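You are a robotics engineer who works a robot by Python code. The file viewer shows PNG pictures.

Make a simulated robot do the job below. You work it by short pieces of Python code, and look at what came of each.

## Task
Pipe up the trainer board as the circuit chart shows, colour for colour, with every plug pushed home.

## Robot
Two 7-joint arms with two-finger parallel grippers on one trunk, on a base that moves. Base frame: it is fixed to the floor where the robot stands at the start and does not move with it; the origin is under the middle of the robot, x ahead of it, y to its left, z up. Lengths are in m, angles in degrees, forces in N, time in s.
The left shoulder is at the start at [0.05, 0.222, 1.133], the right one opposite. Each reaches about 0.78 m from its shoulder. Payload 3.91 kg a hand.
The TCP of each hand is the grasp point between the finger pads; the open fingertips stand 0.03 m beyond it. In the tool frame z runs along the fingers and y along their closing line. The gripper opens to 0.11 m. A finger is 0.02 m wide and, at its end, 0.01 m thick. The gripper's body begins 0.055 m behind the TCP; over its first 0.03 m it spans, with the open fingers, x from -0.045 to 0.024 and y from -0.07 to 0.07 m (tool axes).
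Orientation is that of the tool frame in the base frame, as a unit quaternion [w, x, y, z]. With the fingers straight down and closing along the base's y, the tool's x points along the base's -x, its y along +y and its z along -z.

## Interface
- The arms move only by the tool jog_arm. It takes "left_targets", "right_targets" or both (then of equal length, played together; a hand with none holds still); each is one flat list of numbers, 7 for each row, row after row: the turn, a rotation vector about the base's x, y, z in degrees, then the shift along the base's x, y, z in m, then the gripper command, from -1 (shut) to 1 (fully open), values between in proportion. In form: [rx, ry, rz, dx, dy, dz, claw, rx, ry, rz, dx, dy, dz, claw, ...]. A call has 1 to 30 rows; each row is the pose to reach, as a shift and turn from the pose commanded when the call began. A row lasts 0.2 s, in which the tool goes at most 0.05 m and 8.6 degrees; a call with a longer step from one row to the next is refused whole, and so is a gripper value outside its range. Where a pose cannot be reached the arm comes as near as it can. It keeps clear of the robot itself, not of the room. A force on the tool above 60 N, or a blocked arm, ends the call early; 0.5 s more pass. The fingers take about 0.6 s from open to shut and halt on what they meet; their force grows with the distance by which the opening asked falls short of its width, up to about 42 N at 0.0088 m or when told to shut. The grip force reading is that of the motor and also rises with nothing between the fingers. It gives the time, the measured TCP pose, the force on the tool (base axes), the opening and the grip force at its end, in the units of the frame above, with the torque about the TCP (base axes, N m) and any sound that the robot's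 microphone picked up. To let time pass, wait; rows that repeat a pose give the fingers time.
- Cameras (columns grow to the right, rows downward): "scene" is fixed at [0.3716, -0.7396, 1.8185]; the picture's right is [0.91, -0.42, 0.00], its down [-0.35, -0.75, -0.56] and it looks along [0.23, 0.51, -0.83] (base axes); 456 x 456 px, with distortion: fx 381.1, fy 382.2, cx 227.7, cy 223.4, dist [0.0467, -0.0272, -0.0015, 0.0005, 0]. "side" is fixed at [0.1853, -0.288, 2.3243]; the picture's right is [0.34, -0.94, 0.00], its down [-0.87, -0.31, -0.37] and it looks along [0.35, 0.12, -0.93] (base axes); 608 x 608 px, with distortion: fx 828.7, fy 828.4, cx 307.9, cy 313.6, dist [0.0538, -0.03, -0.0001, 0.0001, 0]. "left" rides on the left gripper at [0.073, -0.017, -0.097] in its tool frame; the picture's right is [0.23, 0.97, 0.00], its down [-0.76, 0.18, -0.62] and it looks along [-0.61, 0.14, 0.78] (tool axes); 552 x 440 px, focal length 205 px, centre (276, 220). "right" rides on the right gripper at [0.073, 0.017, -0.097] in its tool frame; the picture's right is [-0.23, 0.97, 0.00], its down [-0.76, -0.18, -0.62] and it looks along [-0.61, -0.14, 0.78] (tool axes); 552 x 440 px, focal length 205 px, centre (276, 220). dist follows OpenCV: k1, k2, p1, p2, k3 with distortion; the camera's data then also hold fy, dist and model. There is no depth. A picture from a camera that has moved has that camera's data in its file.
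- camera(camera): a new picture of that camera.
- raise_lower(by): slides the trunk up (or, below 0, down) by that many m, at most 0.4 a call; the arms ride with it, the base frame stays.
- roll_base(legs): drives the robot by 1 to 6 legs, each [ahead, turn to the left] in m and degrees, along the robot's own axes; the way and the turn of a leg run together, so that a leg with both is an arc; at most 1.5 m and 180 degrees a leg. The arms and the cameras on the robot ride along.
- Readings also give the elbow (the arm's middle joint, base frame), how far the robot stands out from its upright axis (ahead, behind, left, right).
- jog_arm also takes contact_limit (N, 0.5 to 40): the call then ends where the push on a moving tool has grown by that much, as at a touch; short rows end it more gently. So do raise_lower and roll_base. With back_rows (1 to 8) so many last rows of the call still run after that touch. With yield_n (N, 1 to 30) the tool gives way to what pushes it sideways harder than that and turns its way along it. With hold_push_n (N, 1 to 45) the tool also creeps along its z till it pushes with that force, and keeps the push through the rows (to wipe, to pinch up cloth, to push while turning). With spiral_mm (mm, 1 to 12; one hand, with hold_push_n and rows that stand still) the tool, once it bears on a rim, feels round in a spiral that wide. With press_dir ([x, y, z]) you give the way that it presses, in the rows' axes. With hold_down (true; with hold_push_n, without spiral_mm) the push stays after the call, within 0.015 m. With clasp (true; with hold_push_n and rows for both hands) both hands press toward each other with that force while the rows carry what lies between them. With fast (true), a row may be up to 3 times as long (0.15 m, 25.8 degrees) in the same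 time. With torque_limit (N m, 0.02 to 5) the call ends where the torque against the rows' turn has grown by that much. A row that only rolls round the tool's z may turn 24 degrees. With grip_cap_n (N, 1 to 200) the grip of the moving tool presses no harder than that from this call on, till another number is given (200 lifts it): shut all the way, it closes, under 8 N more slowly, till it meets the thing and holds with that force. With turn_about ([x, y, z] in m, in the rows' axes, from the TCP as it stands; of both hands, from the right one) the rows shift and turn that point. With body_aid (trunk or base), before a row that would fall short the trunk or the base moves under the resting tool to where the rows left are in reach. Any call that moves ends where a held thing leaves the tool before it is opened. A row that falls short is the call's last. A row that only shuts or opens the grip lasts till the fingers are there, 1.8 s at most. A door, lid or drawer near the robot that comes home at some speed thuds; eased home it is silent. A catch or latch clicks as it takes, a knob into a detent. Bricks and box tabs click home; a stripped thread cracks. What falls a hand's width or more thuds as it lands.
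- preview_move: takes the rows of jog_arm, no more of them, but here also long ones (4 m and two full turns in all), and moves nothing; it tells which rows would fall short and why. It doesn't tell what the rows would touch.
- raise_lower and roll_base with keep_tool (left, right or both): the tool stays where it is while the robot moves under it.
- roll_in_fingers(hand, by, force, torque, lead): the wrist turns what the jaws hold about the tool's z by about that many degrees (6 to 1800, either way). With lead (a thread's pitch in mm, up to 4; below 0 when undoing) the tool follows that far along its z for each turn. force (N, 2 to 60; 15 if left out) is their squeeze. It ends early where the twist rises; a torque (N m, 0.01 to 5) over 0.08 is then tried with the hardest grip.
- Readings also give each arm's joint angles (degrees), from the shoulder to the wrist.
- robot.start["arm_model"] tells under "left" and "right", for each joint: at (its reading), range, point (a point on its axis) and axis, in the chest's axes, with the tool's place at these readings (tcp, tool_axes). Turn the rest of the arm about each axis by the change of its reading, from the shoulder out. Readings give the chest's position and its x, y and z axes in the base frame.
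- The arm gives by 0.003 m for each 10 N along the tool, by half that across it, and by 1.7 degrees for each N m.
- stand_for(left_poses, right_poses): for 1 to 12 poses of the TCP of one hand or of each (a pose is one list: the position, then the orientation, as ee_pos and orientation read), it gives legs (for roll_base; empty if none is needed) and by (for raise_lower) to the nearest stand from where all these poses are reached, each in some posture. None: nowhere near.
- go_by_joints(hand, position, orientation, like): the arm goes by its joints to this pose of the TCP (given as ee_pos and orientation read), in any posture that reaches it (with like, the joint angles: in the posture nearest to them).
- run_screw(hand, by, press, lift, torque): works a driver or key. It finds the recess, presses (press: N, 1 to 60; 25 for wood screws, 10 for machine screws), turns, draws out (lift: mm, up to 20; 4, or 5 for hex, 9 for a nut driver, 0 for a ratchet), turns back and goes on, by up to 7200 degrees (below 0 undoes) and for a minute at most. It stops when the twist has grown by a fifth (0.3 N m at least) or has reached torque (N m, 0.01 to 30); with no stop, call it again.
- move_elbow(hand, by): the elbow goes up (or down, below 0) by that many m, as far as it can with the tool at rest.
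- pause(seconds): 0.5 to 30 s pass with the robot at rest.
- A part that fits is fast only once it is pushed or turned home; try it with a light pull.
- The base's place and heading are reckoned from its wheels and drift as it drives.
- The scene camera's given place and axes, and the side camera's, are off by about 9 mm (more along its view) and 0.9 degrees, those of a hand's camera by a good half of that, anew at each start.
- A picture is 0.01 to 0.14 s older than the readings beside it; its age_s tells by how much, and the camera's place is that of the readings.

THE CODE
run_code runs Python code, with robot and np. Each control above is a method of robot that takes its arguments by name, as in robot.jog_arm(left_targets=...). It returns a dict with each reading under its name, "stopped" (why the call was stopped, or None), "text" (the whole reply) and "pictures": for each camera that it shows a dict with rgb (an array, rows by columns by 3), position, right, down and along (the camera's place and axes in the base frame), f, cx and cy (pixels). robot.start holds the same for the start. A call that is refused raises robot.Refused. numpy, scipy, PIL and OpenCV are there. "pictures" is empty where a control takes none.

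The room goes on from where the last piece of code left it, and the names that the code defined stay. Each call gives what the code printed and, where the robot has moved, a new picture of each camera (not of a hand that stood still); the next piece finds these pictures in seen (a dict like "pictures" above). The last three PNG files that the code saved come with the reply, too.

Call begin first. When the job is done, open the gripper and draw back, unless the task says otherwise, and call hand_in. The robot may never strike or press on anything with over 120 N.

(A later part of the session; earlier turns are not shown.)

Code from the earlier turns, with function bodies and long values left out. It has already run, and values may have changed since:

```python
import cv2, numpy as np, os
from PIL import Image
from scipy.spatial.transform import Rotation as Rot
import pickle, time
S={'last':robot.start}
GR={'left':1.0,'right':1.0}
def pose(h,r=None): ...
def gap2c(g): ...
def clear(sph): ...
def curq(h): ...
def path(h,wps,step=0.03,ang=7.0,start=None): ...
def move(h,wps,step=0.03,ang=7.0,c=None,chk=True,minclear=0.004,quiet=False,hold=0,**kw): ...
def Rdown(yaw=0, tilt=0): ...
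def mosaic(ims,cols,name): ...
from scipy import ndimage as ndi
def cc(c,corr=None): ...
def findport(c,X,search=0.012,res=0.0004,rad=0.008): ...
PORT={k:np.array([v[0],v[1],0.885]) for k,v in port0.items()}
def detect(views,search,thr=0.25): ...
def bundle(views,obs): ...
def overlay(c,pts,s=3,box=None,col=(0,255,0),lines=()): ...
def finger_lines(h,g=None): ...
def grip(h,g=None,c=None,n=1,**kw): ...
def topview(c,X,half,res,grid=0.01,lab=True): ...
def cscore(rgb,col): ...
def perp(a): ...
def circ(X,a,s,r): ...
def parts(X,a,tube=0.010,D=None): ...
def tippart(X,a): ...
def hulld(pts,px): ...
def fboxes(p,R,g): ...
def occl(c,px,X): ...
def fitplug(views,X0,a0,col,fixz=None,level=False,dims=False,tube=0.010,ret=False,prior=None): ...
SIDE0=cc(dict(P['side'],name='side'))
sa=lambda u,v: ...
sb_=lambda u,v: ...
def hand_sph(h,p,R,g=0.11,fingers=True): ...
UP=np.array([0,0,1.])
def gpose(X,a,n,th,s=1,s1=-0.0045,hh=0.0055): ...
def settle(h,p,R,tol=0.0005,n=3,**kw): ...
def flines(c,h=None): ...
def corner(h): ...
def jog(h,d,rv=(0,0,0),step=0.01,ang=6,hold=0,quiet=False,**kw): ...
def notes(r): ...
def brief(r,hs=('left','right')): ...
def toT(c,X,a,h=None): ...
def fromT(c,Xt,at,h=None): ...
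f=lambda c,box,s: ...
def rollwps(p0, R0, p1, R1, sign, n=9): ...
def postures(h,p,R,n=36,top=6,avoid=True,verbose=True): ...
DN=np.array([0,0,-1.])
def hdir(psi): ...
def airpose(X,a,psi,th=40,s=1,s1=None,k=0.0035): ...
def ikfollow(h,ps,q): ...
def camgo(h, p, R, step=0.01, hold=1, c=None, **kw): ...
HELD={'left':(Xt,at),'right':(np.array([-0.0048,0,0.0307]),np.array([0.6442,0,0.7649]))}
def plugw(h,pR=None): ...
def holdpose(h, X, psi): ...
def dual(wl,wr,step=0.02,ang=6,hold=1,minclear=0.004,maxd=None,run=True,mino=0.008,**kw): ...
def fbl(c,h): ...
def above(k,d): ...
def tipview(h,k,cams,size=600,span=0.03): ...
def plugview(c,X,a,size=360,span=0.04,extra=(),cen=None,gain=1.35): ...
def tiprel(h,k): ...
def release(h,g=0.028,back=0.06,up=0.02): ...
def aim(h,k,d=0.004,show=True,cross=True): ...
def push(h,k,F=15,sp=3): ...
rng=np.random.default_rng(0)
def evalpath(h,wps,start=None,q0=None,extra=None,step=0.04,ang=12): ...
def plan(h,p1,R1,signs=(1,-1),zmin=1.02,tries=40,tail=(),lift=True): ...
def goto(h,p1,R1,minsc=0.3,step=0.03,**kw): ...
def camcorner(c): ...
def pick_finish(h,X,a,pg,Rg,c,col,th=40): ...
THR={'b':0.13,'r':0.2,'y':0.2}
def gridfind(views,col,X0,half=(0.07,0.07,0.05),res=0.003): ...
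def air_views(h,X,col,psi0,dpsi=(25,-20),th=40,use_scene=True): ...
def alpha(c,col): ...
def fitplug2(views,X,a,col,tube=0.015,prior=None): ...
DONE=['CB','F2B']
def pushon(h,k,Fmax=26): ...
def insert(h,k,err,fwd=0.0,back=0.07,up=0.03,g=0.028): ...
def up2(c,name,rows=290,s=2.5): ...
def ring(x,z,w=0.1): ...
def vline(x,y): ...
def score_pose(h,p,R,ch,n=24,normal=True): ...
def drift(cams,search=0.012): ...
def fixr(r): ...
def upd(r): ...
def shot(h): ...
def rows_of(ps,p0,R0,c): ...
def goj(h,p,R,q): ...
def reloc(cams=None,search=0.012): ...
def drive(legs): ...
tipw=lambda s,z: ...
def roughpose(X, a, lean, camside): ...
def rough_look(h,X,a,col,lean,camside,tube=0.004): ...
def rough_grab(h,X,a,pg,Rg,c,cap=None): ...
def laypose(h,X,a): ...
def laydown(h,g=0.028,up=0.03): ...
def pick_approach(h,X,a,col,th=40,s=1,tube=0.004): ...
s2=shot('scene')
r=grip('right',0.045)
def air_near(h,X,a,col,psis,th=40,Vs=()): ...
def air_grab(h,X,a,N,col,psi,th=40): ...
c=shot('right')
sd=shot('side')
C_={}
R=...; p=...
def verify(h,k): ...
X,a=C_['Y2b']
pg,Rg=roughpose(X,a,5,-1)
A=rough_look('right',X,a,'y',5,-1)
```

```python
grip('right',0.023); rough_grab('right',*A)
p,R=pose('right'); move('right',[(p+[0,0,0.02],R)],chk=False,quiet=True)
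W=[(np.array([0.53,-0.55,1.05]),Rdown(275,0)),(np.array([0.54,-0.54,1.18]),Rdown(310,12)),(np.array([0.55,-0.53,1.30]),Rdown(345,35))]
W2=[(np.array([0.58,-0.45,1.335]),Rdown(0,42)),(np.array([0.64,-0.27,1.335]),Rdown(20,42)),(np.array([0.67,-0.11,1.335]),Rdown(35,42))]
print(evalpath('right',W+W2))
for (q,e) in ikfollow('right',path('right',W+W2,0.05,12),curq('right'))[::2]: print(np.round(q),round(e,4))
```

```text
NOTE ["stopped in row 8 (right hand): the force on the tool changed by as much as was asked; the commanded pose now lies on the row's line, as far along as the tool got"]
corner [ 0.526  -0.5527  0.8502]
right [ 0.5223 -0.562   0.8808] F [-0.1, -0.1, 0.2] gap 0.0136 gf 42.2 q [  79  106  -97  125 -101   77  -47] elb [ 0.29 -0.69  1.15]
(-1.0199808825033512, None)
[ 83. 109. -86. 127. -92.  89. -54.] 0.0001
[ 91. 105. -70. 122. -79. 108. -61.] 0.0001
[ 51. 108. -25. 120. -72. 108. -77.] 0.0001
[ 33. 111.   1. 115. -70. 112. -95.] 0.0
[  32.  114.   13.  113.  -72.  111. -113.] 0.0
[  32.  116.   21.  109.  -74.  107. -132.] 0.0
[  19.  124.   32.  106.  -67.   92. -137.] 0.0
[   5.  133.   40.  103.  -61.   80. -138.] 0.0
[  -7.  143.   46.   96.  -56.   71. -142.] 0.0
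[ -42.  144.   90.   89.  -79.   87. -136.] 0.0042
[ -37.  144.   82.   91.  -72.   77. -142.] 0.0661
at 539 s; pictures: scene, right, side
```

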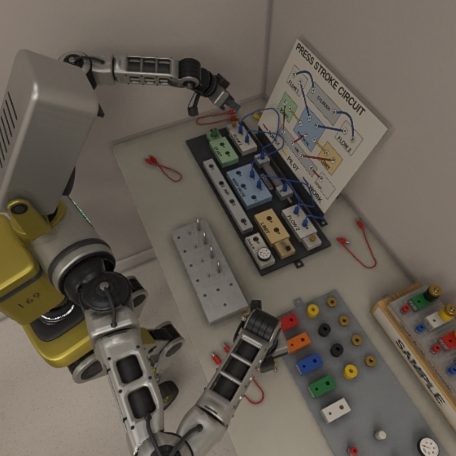

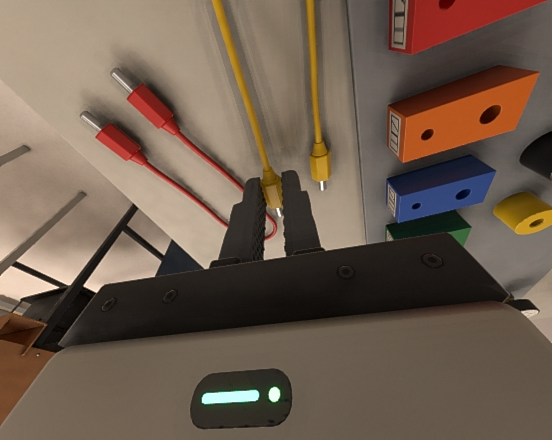

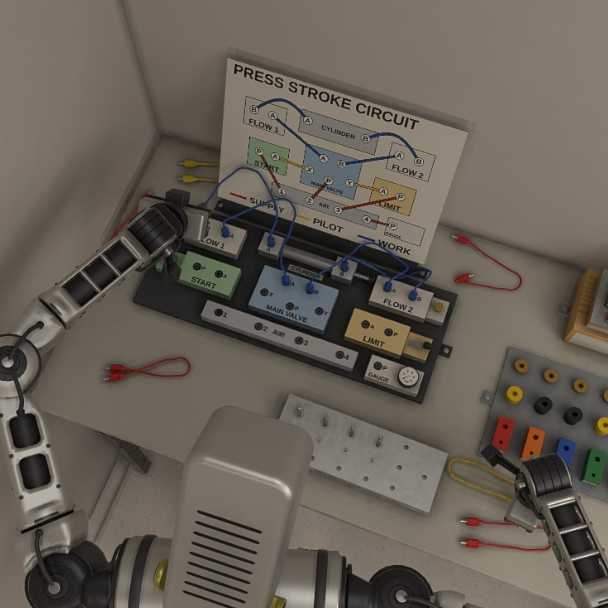

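```python
def Rlean(yaw,psi,tilt):
    return Rot.from_rotvec(np.cross(DN,hdir(psi))*np.radians(tilt)).as_matrix()@Rdown(yaw,0)
best=(-9,); t0=time.time()
for t in range(150):
    W=[(np.array([0.54,-0.52+0.04*rng.random(),0.99]),Rlean(rng.uniform(260,290),rng.uniform(-130,-20),rng.uniform(5,35))),
       (np.array([0.55,-0.47,1.10]),Rlean(rng.uniform(280,330),rng.uniform(-130,-20),rng.uniform(10,45))),
       (np.array([0.56,-0.46,1.25]),Rlean(rng.uniform(300,350),rng.uniform(-110,-10),rng.uniform(20,50))),
       (np.array([0.62,-0.40,1.335]),Rlean(rng.uniform(330,370),rng.uniform(-60,0),rng.uniform(30,50))),
       (np.array([0.66,-0.27,1.335]),Rdown(15,42)),(np.array([0.67,-0.11,1.335]),Rdown(35,42))]
    sc,info=evalpath('right',W)
    if sc>best[0]: best=(sc,info,W)
    if sc>0.7 or time.time()-t0>60: break
print(t,best[:2])
for (q,e) in ikfollow('right',path('right',best[2],0.05,12),curq('right'))[::2]: print(np.round(q),round(e,4))
```

```text
149 (-1, None)
[ 80.  98. -87. 128. -99.  97. -43.] 0.0001
[-32. 119.  22. 125. -81. 100. -37.] 0.0001
[-16. 111.  24. 131. -83. 105. -58.] 0.0
[ -3. 103.  30. 131. -81. 109. -81.] 0.0001
[ -7. 124.  33. 117. -67. 113. -83.] 0.0001
[ -3. 137.  24. 108. -63. 113. -91.] 0.0488
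[  -6.  143.   37.  100.  -68.  112. -102.] 0.0001
[  -4.  142.   44.  100.  -77.  101. -112.] 0.0
[ -10.  141.   52.   98.  -73.   90. -122.] 0.0
[ -18.  141.   59.   93.  -67.   79. -135.] 0.0
[ -31.  142.   73.   89.  -72.   78. -135.] 0.0392
[ -31.  142.   73.   96.  -69.   66. -141.] 0.0731
at 539 s; pictures: none, as the robot has not moved
```

```python
p,R=pose('left'); move('left',[(p+[-0.03,0,0.04],R),([0.68,0.17,1.22],Rdown(15,40))])
move('right',[([0.53,-0.54,0.95],Rdown(270,0))],step=0.015)
r=upd(robot.roll_base(legs=[[0,-22]],keep_tool='right')); notes(r); brief(r); print(r['robot x, y, heading'],r['stands out'])
W=[(np.array([0.545,-0.50,1.03]),Rdown(290,10)),(np.array([0.55,-0.48,1.13]),Rdown(320,30)),(np.array([0.555,-0.47,1.27]),Rdown(340,45)),(np.array([0.62,-0.40,1.335]),Rdown(355,45))]
print(evalpath('right',W))
for (q,e) in ikfollow('right',path('right',W,0.05,12),curq('right'))[::2]: print(np.round(q),round(e,4))
```

```text
check left ikerr 0.0000 hand 0.091 lwall arm -0.001 lwall other 0.390 q [ 129.   37. -107.   81.  -88.   73. -136.]
Traceback (most recent call last):
  File "code98", line 2, in <module>
    p,R=pose('left'); move('left',[(p+[-0.03,0,0.04],R),([0.68,0.17,1.22],Rdown(15,40))])
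                      ~~~~^^^^^^^^^^^^^^^^^^^^^^^^^^^^^^^^^^^^^^^^^^^^^^^^^^^^^^^^^^^^^^^
  File "code8", line 92, in move
    if we>0.003 or wh[0]<minclear or wa[0]<0.015 or wo<0.005: raise RuntimeError('check failed %s %s %s %s'%(we,wh,wa,wo))
                                                              ^^^^^^^^^^^^^^^^^^^^^^^^^^^^^^^^^^^^^^^^^^^^^^^^^^^^^^^^^^^^
RuntimeError: check failed 1.7256354329605128e-05 (0.0909188781253429, 'lwall') (-0.001097619291175675, 'lwall') 0.38988769729262573
at 539 s; pictures: none, as the robot has not moved
```

```python
goto('left',[0.74,0.14,1.20],Rdown(15,40))
move('right',[([0.53,-0.54,0.95],Rdown(270,0))],step=0.015)
r=upd(robot.roll_base(legs=[[0,-22]],keep_tool='right')); notes(r); brief(r); print(r['robot x, y, heading'],r['stands out'])
W=[(np.array([0.545,-0.50,1.03]),Rdown(290,10)),(np.array([0.55,-0.48,1.13]),Rdown(320,30)),(np.array([0.555,-0.47,1.27]),Rdown(340,45)),(np.array([0.62,-0.40,1.335]),Rdown(355,45))]
print(evalpath('right',W))
for (q,e) in ikfollow('right',path('right',W,0.05,12),curq('right'))[::2]: print(np.round(q),round(e,4))
```

```text
plan left 0.94 {'q': array([ 123,   25, -108,   67,  -87,   68, -138]), 'hand': 0.121, 'arm': 0.039, 'other': 0.371, 'body': 0.224, 'jm': 22, 'sg': -1}
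left [0.74   0.1401 1.1997] F [0.5, 0.2, -0.8] gap 0.0281 gf 0.1 q [ 123   26 -108   68  -88   68 -137] elb [0.35 0.21 1.29]
check right ikerr 0.0000 hand 0.033 table arm 0.183 tray other 0.387 q [ 84. 108. -86. 127. -90.  88. -56.]
right [ 0.5315 -0.5397  0.9506] F [-0.5, 0.2, -1.3] gap 0.0136 gf 42.0 q [ 83 108 -85 127 -89  88 -56] elb [ 0.29 -0.69  1.15]
left [ 0.8194 -0.093   1.1989] F [0.2, 0.2, 0.6] gap 0.0281 gf 0.0 q [ 123   26 -107   68  -89   69 -138] elb [0.49 0.12 1.29]
right [ 0.532  -0.5384  0.9505] F [0.7, 1.2, 0.3] gap 0.0136 gf 42.0 q [ 84  68 -84 111 -92  92 -54] elb [ 0.29 -0.7   1.13]
[0.1676, -0.1861, -6.4] [0.664, 0.293, 0.405, 0.554]
(np.float64(0.6210844380967798), {'q': array([ 123,   35,  -69,   91,  -99,  104, -128]), 'hand': 0.077, 'arm': 0.232, 'other': 0.224, 'body': 0.131, 'jm': 3})
[ 89.  63. -82. 113. -92.  99. -57.] 0.0
[ 98.  56. -80. 117. -94. 109. -69.] 0.0
[107.  54. -77. 121. -98. 112. -85.] 0.0
[ 117.   53.  -73.  118.  -98.  112. -102.] 0.0
[ 122.   46.  -70.  107.  -98.  108. -116.] 0.0
[ 124.   35.  -69.   91.  -99.  104. -128.] 0.0
at 548 s; pictures: scene, right, left, side
```

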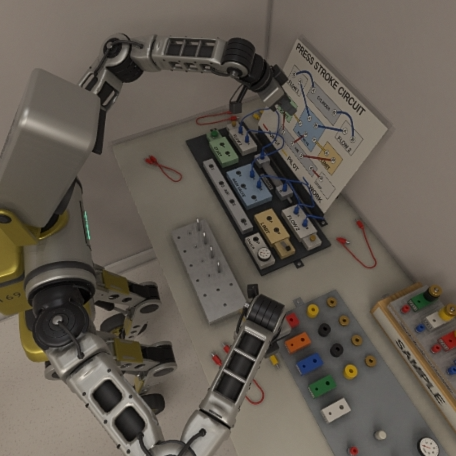

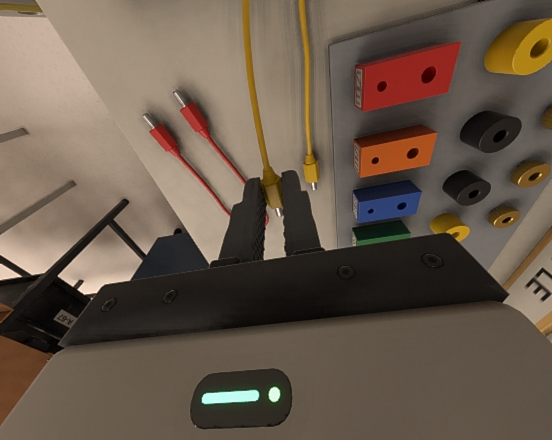

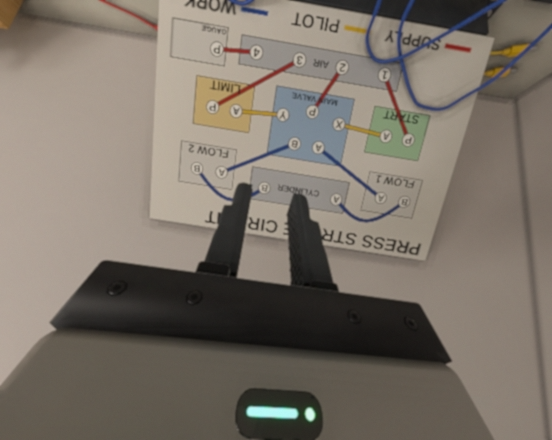

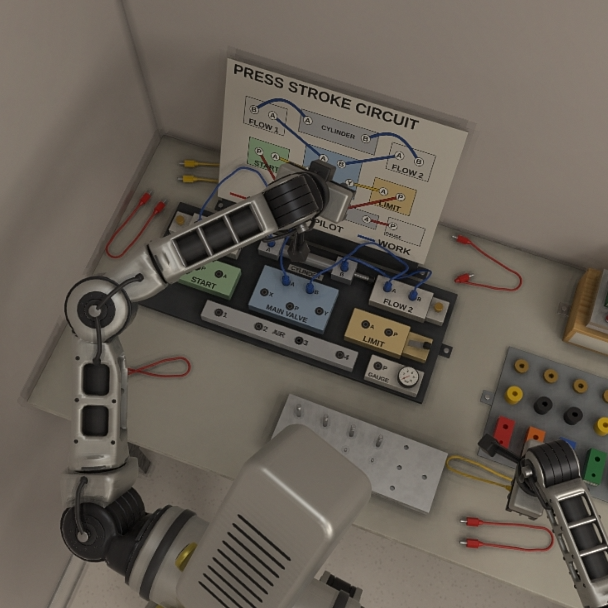

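```python
W=[(np.array([0.545,-0.51,1.03]),Rlean(290,30,12)),(np.array([0.55,-0.50,1.13]),Rlean(320,25,30)),(np.array([0.555,-0.48,1.27]),Rlean(345,15,45)),(np.array([0.60,-0.42,1.345]),Rlean(360,10,45))]
print(evalpath('right',W))
move('right',W[:3],step=0.012,contact_limit=6); s1=shot('scene')
move('right',W[3:],step=0.012)
goto('left',[0.74,0.05,1.10],Rdown(-10,40))
move('right',[([0.69,-0.20,1.345],Rdown(20,42))],step=0.015,hold=4)
s2=shot('scene'); Image.fromarray(f(s2,(170,60,330,300),4)).save('b.png')
```

```text
(np.float64(0.9490821002880923), {'q': array([ 121,   42,  -62,   92,  -91,  101, -133]), 'hand': 0.077, 'arm': 0.238, 'other': 0.266, 'body': 0.174, 'jm': 14})
check right ikerr 0.0000 hand 0.065 tray arm 0.229 tray other 0.341 q [ 112.   63.  -59.  111.  -84.   93. -119.]
right [ 0.5563 -0.4785  1.2705] F [-0.1, 0.1, -0.4] gap 0.0136 gf 42.5 q [ 110   63  -58  111  -84   94 -119] elb [ 0.3  -0.68  1.21]
check right ikerr 0.0000 hand 0.349 pegs arm 0.300 table other 0.266 q [ 121.   42.  -62.   92.  -91.  101. -133.]
right [ 0.5991 -0.4212  1.3441] F [-0.1, 0.0, 0.0] gap 0.0136 gf 42.2 q [ 121   42  -63   93  -91  101 -132] elb [ 0.36 -0.62  1.27]
plan left -0.59 {'q': array([ 133,   59, -126,  104,  -95,   56, -137]), 'hand': 0.127, 'arm': -0.008, 'other': 0.167, 'body': 0.159, 'jm': 21, 'sg': 1}
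Traceback (most recent call last):
  File "code100", line 6, in <module>
    goto('left',[0.74,0.05,1.10],Rdown(-10,40))
    ~~~~^^^^^^^^^^^^^^^^^^^^^^^^^^^^^^^^^^^^^^^
  File "code47", line 4, in goto
    if sc<minsc: raise RuntimeError('no good plan')
                 ^^^^^^^^^^^^^^^^^^^^^^^^^^^^^^^^^^
RuntimeError: no good plan
at 564 s; pictures: scene, right, side
```

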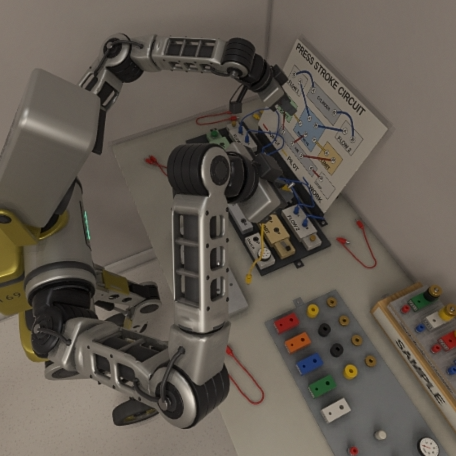

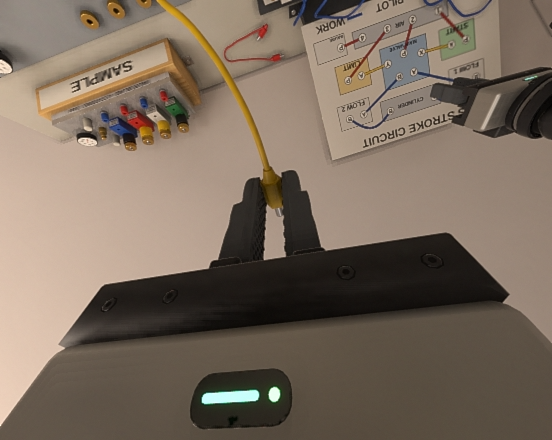

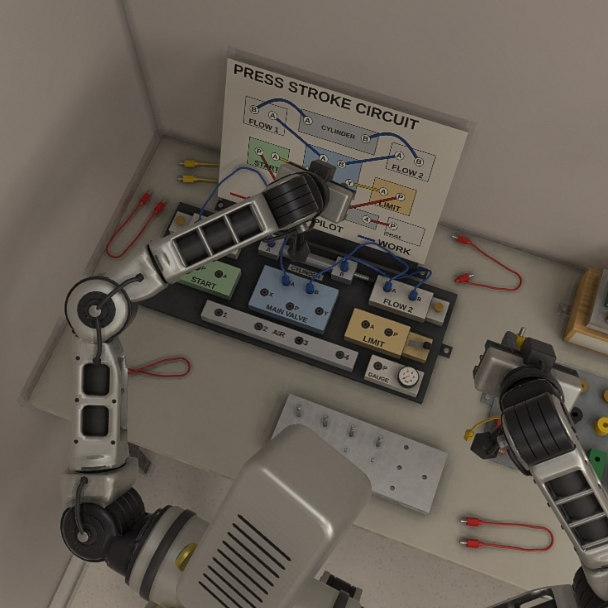

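```python
goto('left',[0.66,-0.08,1.06],Rdown(-20,40))
move('right',[([0.68,-0.36,1.375],Rdown(10,45)),([0.75,-0.22,1.375],Rdown(20,45))],step=0.015,hold=4)
upd(robot.pause(seconds=1.5))
GR['left']=gap2c(0.045)
X,a,Vs=air_views('left',[0.725,-0.225,1.02],'y',-25)
```

```text
plan left 0.73 {'q': array([ 130,   48, -124,  123, -107,   54, -112]), 'hand': 0.103, 'arm': 0.032, 'other': 0.189, 'body': 0.135, 'jm': 19, 'sg': 1}
left [ 0.6601 -0.0798  1.0606] F [-0.6, -0.5, -0.6] gap 0.0281 gf 0.0 q [ 128   49 -122  123 -107   55 -113] elb [0.44 0.22 1.27]
check right ikerr 0.0016 hand 0.232 bwall arm 0.306 table other 0.223 q [ 128.   -9.  -75.   23.  -90.   83. -169.]
right [ 0.7501 -0.2195  1.3752] F [-0.2, -0.2, -0.3] gap 0.0136 gf 41.8 q [ 127   -9  -68   24  -97   85 -169] elb [ 0.43 -0.37  1.33]
plan left 0.99 {'q': array([ 125,   32, -117,  123, -110,   57,  -98]), 'hand': 0.111, 'arm': 0.038, 'other': 0.171, 'body': 0.145, 'jm': 20, 'sg': 1}
left [ 0.6215 -0.1776  1.0528] F [0.0, 0.4, 0.5] gap 0.045 gf 0.1 q [ 125   32 -116  123 -110   57  -99] elb [0.48 0.15 1.29]
grid [ 0.727 -0.223  1.069] 0.19998211736557306
[ 0.7272 -0.2235  1.0832] [ 0.0126  0.0182 -0.9998] 0.3556309396681192
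at 582 s; pictures: scene, right, left, side, a.png
```

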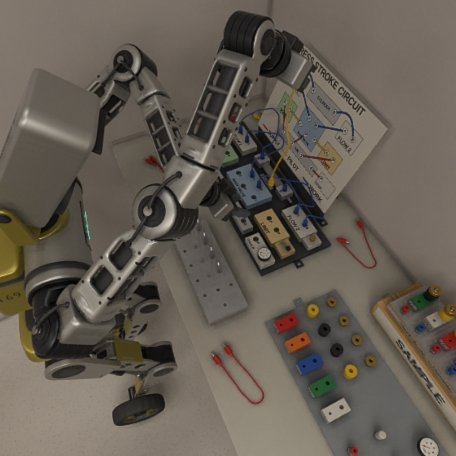

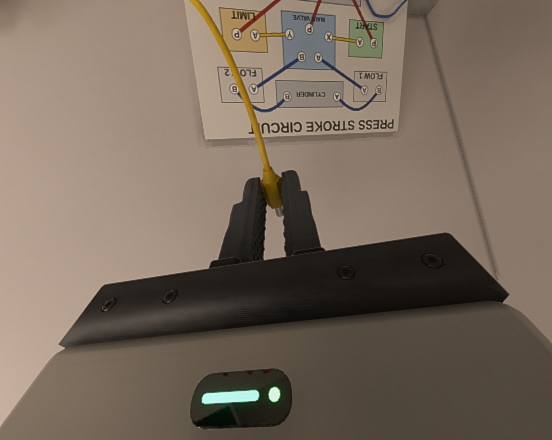

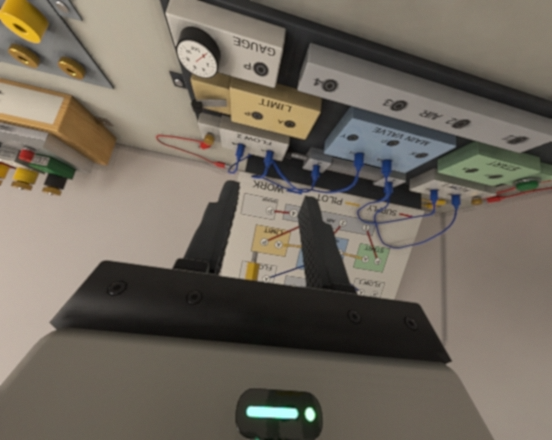

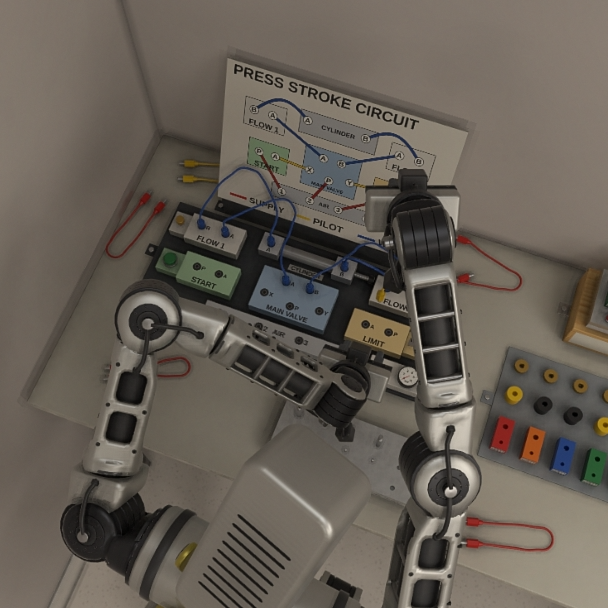

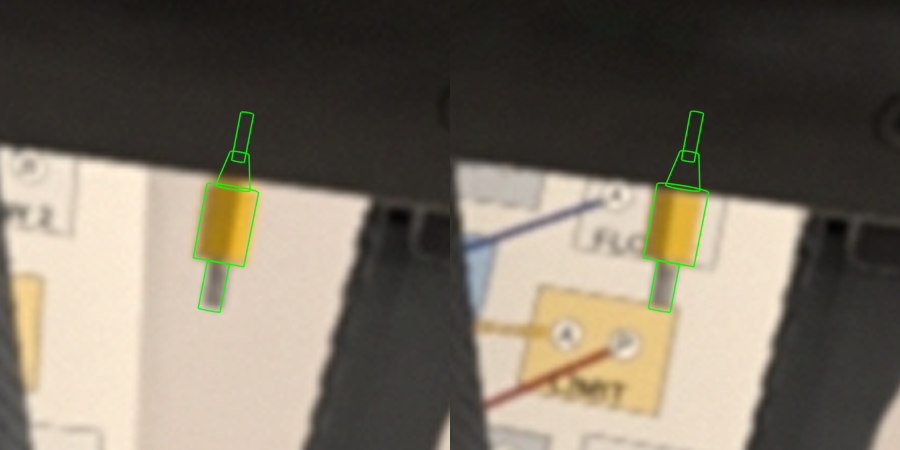

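```python
def alpha(c,col):
    key='al'+col
    if key not in c:
        f_=c['rgb'].astype(np.float32); R_,G_,B_=f_[...,0],f_[...,1],f_[...,2]
        lin={'b':B_-R_*0.9,'r':R_-G_*1.12,'y':np.minimum(R_,G_)*0.9-B_}[col]; sc=cscore(c['rgb'],col)
        gate=np.clip((ndi.maximum_filter(sc,5)-THR[col]*0.8)/0.06,0,1)
        mx=ndi.maximum_filter(lin,5); mn=ndi.minimum_filter(lin,7)
        al=np.clip((lin-mn)/np.maximum(mx-mn,15),0,1); al=np.clip((al-0.5)*1.3+0.5,0,1)*gate
        c[key]=np.maximum(al,(ndi.minimum_filter(sc,3)>THR[col]*1.1)*1.0)
    return c[key]
p,R=pose('right'); move('right',[(p+[0,0,-0.06],R)],step=0.015,hold=4,quiet=True); X=X+[0,0,-0.06]
X,a,N=air_near('left',X,a,'y',(5,-48))
air_grab('left',X,a,N,'y',-22)
```

```text
[ 0.7227 -0.219   1.0246] [-0.0163  0.0377 -0.9992] 0.22047321887176782
[ 0.7227 -0.2189  1.0245] [-0.0148  0.0428 -0.999 ] 0.1598934952979925
off [ 0.8095  0.0896 -0.4832] [ 0.7228 -0.2186  1.024 ] [-0.0174  0.0427 -0.9989] 0.17530821139183936
held [0.0036 0.0002 0.0266] [ 0.6466 -0.0049  0.7628] 0.16 corner s 0.0068
left [ 0.7119 -0.2144  1.0469] F [0.1, 0.3, -1.2] gap 0.0131 gf 42.4 q [ 120   20 -117   98 -102   54 -110] elb [0.5  0.08 1.28]
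at 591 s; pictures: scene, right, left, side, a.png, b.png
```

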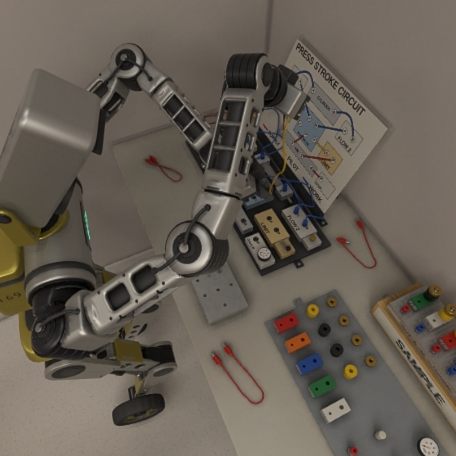

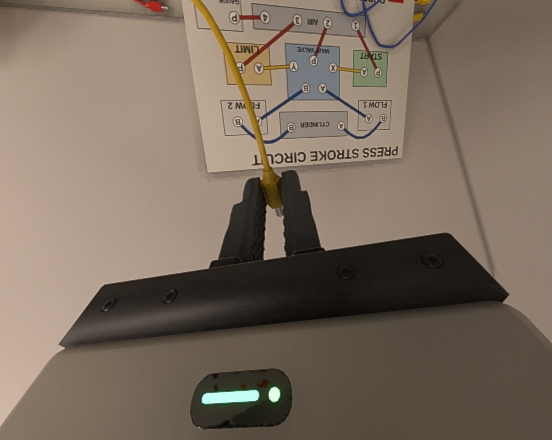

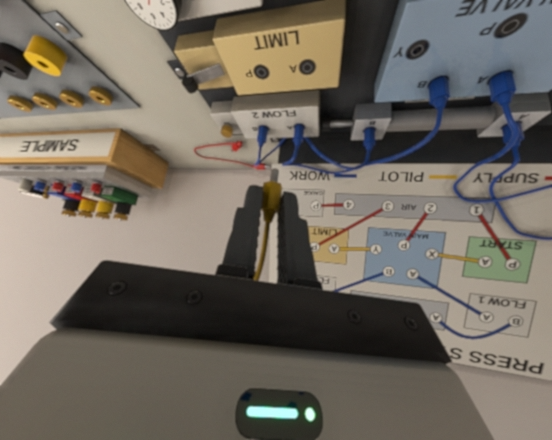

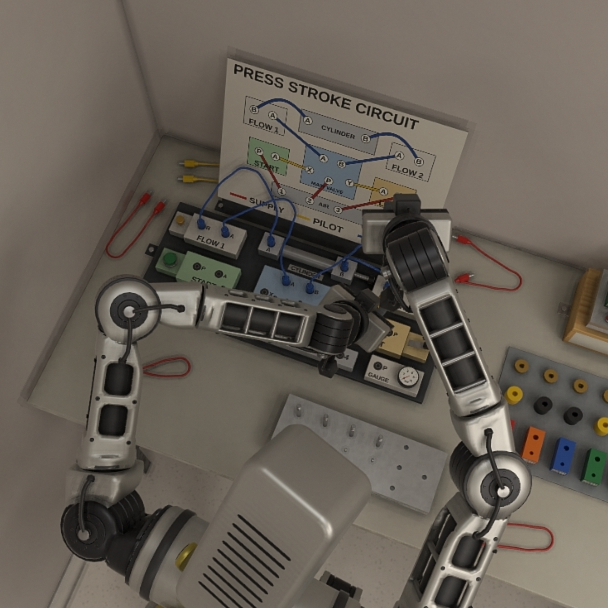

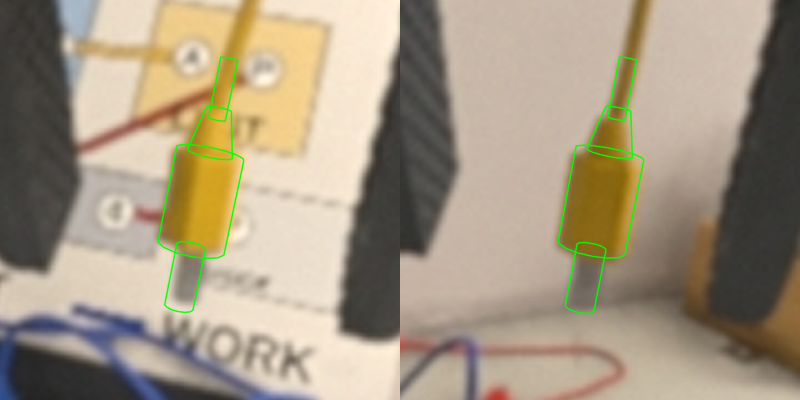

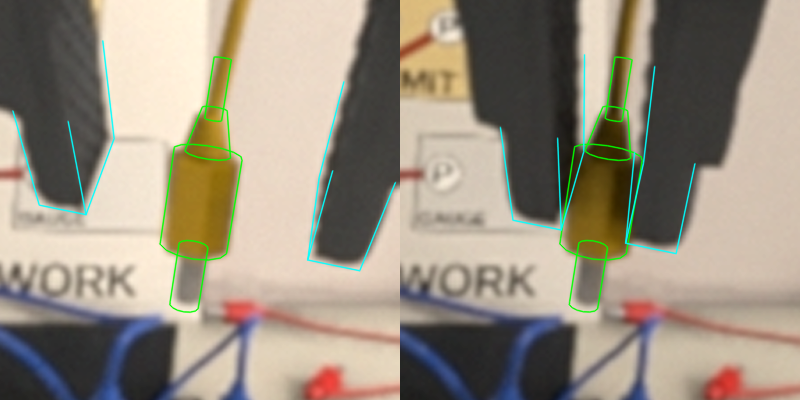

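```python
import inspect
print(pose('left'),pose('right'))
print(HELD,GR,DONE)
from PIL import Image
c1=shot('scene');c2=shot('side')
Image.fromarray(c1['rgb']).resize((912,912),Image.LANCZOS).save('a.png')
Image.fromarray(c2['rgb']).resize((1216,1216),Image.LANCZOS).save('b.png')
```

```text
(array([ 0.7119, -0.2144,  1.0469]), array([[-0.7178,  0.3735,  0.5876],
       [ 0.3115,  0.927 , -0.2086],
       [-0.6226,  0.0333, -0.7818]])) (array([ 0.7495, -0.2207,  1.3132]), array([[-0.6627, -0.3515,  0.6613],
       [-0.2484,  0.9362,  0.2488],
       [-0.7065,  0.0006, -0.7077]]))
{'left': (array([0.0036, 0.    , 0.0266]), array([0.6466, 0.    , 0.7628])), 'right': (array([-0.0012,  0.    ,  0.0261]), array([-0.9966,  0.    ,  0.0824]))} {'left': -1, 'right': -1} ['CB', 'F2B', 'MB', 'F2A', 'F1B', 'CA', 'F1A', 'MA']
at 591 s; pictures: a.png, b.png
```

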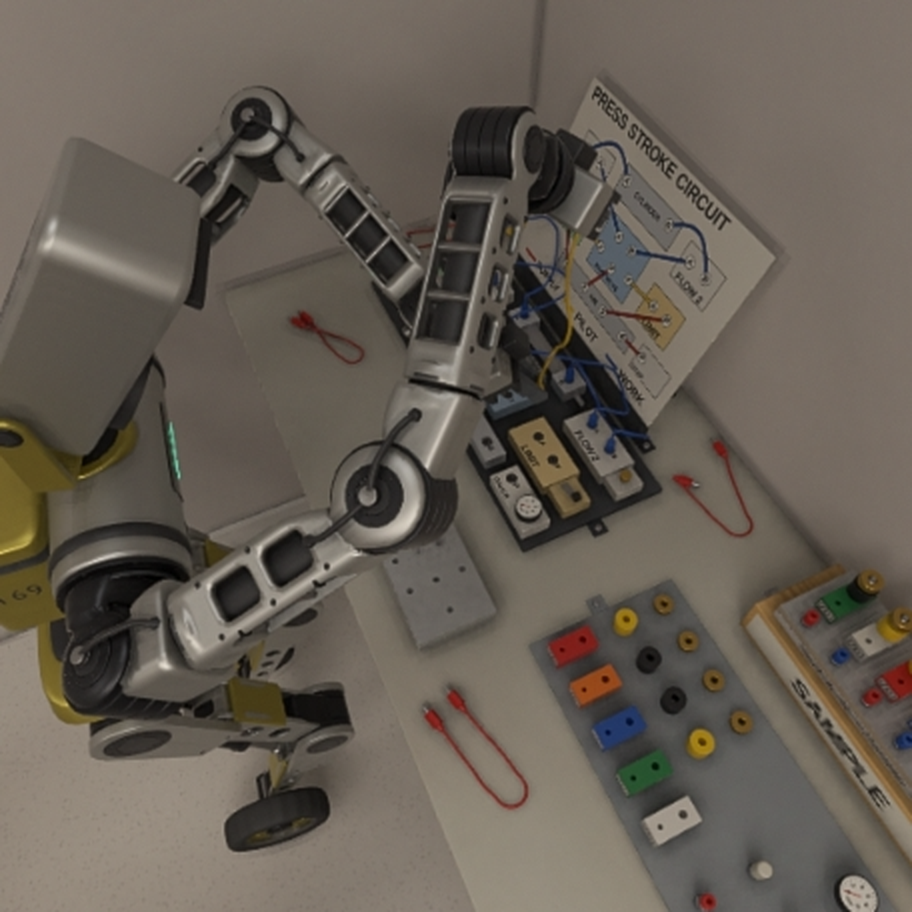

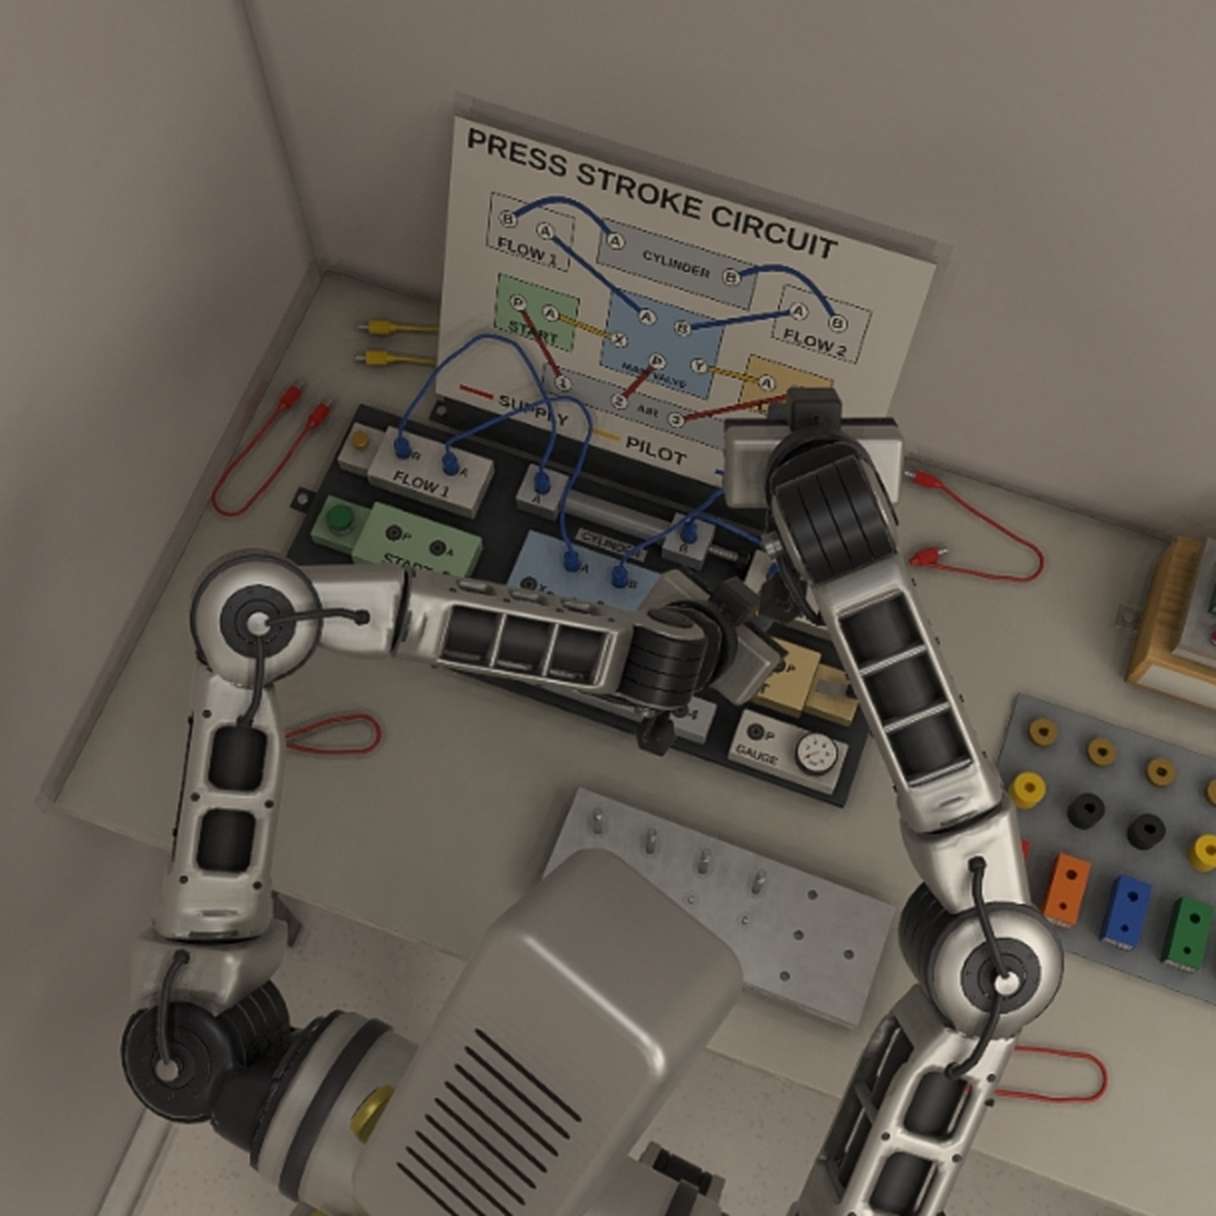

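```python
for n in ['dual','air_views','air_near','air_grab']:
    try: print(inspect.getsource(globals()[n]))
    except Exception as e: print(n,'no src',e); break
print(curq('left'),curq('right'))
WL=[holdpose('left',np.array(X),psi) for X,psi in [((0.76,-0.14,1.08),-22),((0.77,-0.11,1.15),-22),((0.76,-0.11,1.23),-22),((0.73,-0.16,1.285),-22)]]
WR=[(np.array(p),Rdown(20,45)) for p in [(0.72,-0.31,1.27),(0.72,-0.32,1.18),(0.73,-0.29,1.12),(0.745,-0.21,1.07)]]
try:
    print(dual(WL,WR,run=False))
except Exception as e: print('ERR',e)
```

```text
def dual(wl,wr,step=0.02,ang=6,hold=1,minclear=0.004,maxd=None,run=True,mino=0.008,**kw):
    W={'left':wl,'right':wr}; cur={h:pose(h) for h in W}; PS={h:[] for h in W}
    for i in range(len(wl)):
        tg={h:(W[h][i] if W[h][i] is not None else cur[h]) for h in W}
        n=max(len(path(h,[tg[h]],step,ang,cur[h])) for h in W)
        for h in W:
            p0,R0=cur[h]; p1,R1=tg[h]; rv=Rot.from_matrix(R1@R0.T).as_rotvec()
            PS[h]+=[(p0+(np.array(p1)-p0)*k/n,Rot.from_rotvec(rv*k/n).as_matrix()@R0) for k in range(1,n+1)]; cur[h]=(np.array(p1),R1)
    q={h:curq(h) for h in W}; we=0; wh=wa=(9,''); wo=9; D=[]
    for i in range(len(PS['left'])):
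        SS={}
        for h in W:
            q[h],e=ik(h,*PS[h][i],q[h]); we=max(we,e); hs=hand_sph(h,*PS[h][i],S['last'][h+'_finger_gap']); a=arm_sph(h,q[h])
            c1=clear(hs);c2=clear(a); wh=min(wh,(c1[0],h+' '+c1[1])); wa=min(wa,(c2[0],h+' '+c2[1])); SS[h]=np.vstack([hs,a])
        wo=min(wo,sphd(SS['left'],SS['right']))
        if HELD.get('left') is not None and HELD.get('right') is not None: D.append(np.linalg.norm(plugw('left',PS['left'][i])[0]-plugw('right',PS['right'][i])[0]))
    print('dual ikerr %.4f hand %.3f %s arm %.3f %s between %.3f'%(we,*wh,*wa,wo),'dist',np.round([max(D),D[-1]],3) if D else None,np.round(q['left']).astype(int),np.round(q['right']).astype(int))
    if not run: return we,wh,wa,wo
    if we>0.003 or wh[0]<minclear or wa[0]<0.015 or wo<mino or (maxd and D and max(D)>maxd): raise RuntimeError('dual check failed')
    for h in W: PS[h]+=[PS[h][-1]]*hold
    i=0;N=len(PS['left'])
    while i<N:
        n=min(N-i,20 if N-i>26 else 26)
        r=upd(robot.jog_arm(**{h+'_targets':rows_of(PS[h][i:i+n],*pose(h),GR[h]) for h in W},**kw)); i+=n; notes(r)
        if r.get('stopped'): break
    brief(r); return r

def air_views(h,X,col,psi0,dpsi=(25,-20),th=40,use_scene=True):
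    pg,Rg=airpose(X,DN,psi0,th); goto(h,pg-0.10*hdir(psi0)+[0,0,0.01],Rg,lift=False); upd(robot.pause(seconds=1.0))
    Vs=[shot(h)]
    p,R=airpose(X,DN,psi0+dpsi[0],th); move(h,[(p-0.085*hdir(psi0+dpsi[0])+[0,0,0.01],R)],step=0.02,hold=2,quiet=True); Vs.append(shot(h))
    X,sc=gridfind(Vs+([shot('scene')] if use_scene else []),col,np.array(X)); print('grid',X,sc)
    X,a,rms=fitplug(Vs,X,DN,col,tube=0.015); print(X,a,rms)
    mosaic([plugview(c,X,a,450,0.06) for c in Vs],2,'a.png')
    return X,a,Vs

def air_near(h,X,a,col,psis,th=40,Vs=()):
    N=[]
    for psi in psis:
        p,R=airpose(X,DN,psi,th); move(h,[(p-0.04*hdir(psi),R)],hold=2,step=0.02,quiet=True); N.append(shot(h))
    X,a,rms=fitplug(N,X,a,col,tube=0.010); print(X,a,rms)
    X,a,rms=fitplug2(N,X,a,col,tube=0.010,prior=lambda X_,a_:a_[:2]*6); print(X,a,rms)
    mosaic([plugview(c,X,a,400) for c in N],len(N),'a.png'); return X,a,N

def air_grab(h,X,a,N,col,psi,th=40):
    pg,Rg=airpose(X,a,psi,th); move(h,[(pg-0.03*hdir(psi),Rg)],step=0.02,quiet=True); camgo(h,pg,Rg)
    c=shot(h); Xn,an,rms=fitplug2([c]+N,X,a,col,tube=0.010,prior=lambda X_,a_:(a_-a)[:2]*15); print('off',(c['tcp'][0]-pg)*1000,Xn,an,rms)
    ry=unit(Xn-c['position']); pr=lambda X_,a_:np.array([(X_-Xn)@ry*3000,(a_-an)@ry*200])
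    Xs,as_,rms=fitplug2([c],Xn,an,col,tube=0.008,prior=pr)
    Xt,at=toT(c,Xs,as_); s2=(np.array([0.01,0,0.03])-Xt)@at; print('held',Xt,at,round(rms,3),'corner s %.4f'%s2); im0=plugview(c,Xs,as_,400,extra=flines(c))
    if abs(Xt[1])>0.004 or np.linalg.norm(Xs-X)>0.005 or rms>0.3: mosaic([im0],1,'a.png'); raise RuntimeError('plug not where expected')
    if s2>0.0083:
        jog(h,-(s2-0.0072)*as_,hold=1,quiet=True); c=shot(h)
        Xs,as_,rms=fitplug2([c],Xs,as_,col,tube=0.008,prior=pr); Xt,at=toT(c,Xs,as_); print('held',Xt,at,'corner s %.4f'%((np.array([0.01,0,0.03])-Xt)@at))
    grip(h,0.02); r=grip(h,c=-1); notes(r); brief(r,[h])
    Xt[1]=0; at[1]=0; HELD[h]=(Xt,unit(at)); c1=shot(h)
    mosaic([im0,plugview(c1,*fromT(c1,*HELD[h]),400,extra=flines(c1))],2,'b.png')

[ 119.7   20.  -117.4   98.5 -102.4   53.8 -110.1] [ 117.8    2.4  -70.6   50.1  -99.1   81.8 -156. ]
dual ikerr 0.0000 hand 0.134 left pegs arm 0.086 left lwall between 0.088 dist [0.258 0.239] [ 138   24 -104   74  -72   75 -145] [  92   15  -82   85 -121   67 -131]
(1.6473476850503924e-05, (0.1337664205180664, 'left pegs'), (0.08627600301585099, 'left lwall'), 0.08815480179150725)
at 591 s; pictures: none, as the robot has not moved
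```

```python
r=dual(WL[:2],WR[:2],step=0.015,maxd=0.28)
```

```text
dual ikerr 0.0000 hand 0.132 left pegs arm 0.086 left lwall between 0.089 dist [0.26  0.206] [ 128   36 -112   90  -84   59 -141] [ 102   31  -74   91 -105   75 -144]
left [ 0.7555 -0.1033  1.1724] F [0.7, -0.5, -0.6] gap 0.0131 gf 41.9 q [ 128   36 -111   90  -84   60 -141] elb [0.46 0.17 1.3 ]
right [ 0.7205 -0.3186  1.1809] F [1.3, -0.2, 0.2] gap 0.0136 gf 41.6 q [ 102   31  -74   91 -105   75 -144] elb [ 0.43 -0.58  1.2 ]
at 595 s; pictures: scene, right, left, side
```

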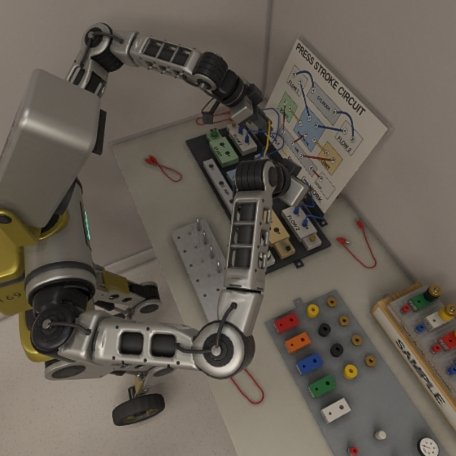

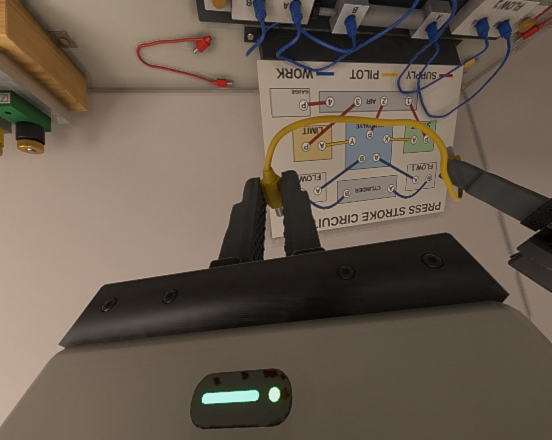

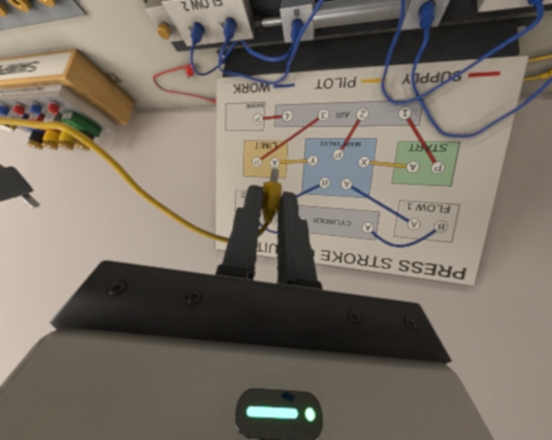

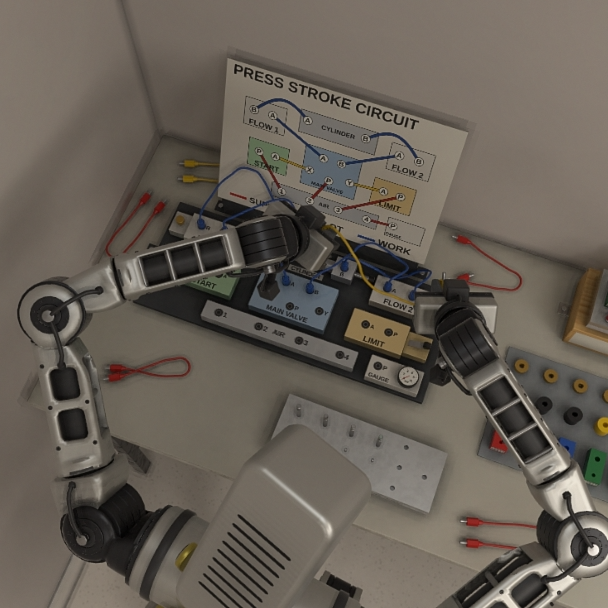

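```python
r=dual(WL[2:],WR[2:],step=0.015,maxd=0.28)
```

```text
dual ikerr 0.0002 hand 0.143 right pegs arm 0.087 left lwall between 0.088 dist [0.239 0.239] [ 138   24 -104   73  -73   75 -145] [  93   15  -82   85 -120   67 -132]
left [ 0.717  -0.156   1.2998] F [-1.2, -0.6, -25.5] gap 0.0131 gf 42.6 q [ 137   24 -104   74  -73   76 -145] elb [0.45 0.11 1.35]
right [ 0.7448 -0.2081  1.0847] F [-1.3, 0.7, 26.3] gap 0.0135 gf 41.9 q [  93   15  -81   85 -120   66 -132] elb [ 0.48 -0.5   1.17]
at 598 s; pictures: scene, right, left, side
```

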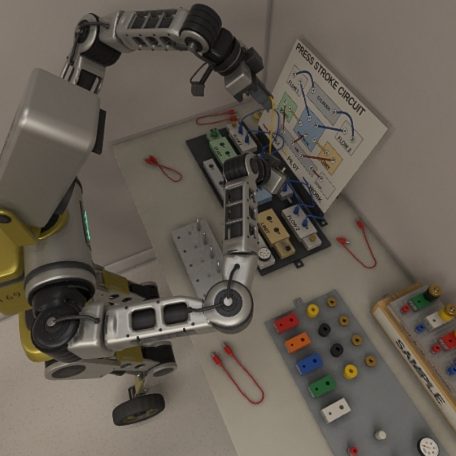

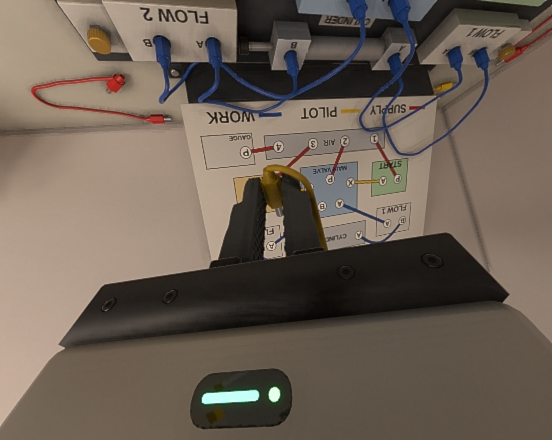

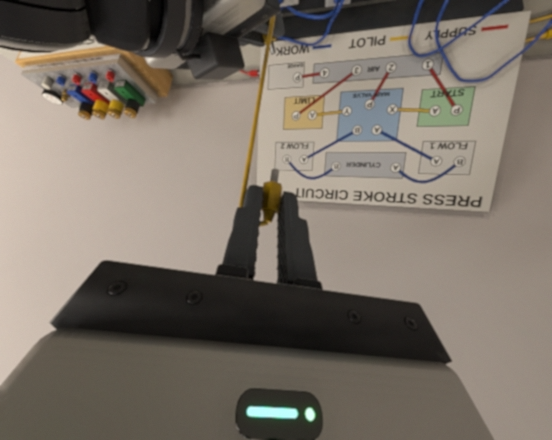

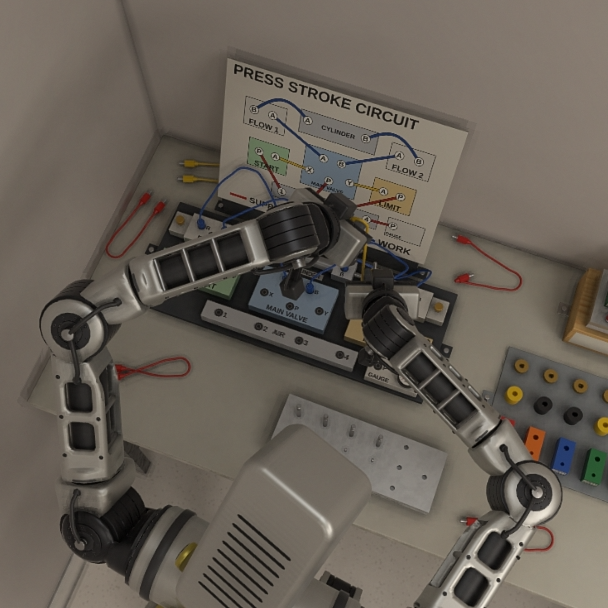

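```python
r=jog('right',[0,0,0.035],hold=2)
r=upd(robot.pause(seconds=0.5)); brief(r)
cl=shot('left');cr=shot('right')
mosaic([plugview(cl,*fromT(cl,*HELD['left']),450,extra=flines(cl)),plugview(cr,*fromT(cr,*HELD['right']),450,extra=flines(cr))],2,'a.png')
```

```text
right [ 0.7455 -0.2096  1.1034] F [0.0, 1.3, -0.2] gap 0.0136 gf 41.9 q [  96   14  -80   83 -117   69 -134] elb [ 0.47 -0.5   1.18]
left [ 0.7151 -0.1565  1.3071] F [0.5, -0.3, -0.8] gap 0.0131 gf 41.9 q [ 137   24 -103   74  -73   75 -145] elb [0.45 0.11 1.35]
right [ 0.7455 -0.2096  1.1035] F [-0.2, -0.2, 0.4] gap 0.0136 gf 42.8 q [  96   14  -80   83 -117   69 -134] elb [ 0.47 -0.5   1.18]
at 600 s; pictures: scene, right, left, side, a.png
```

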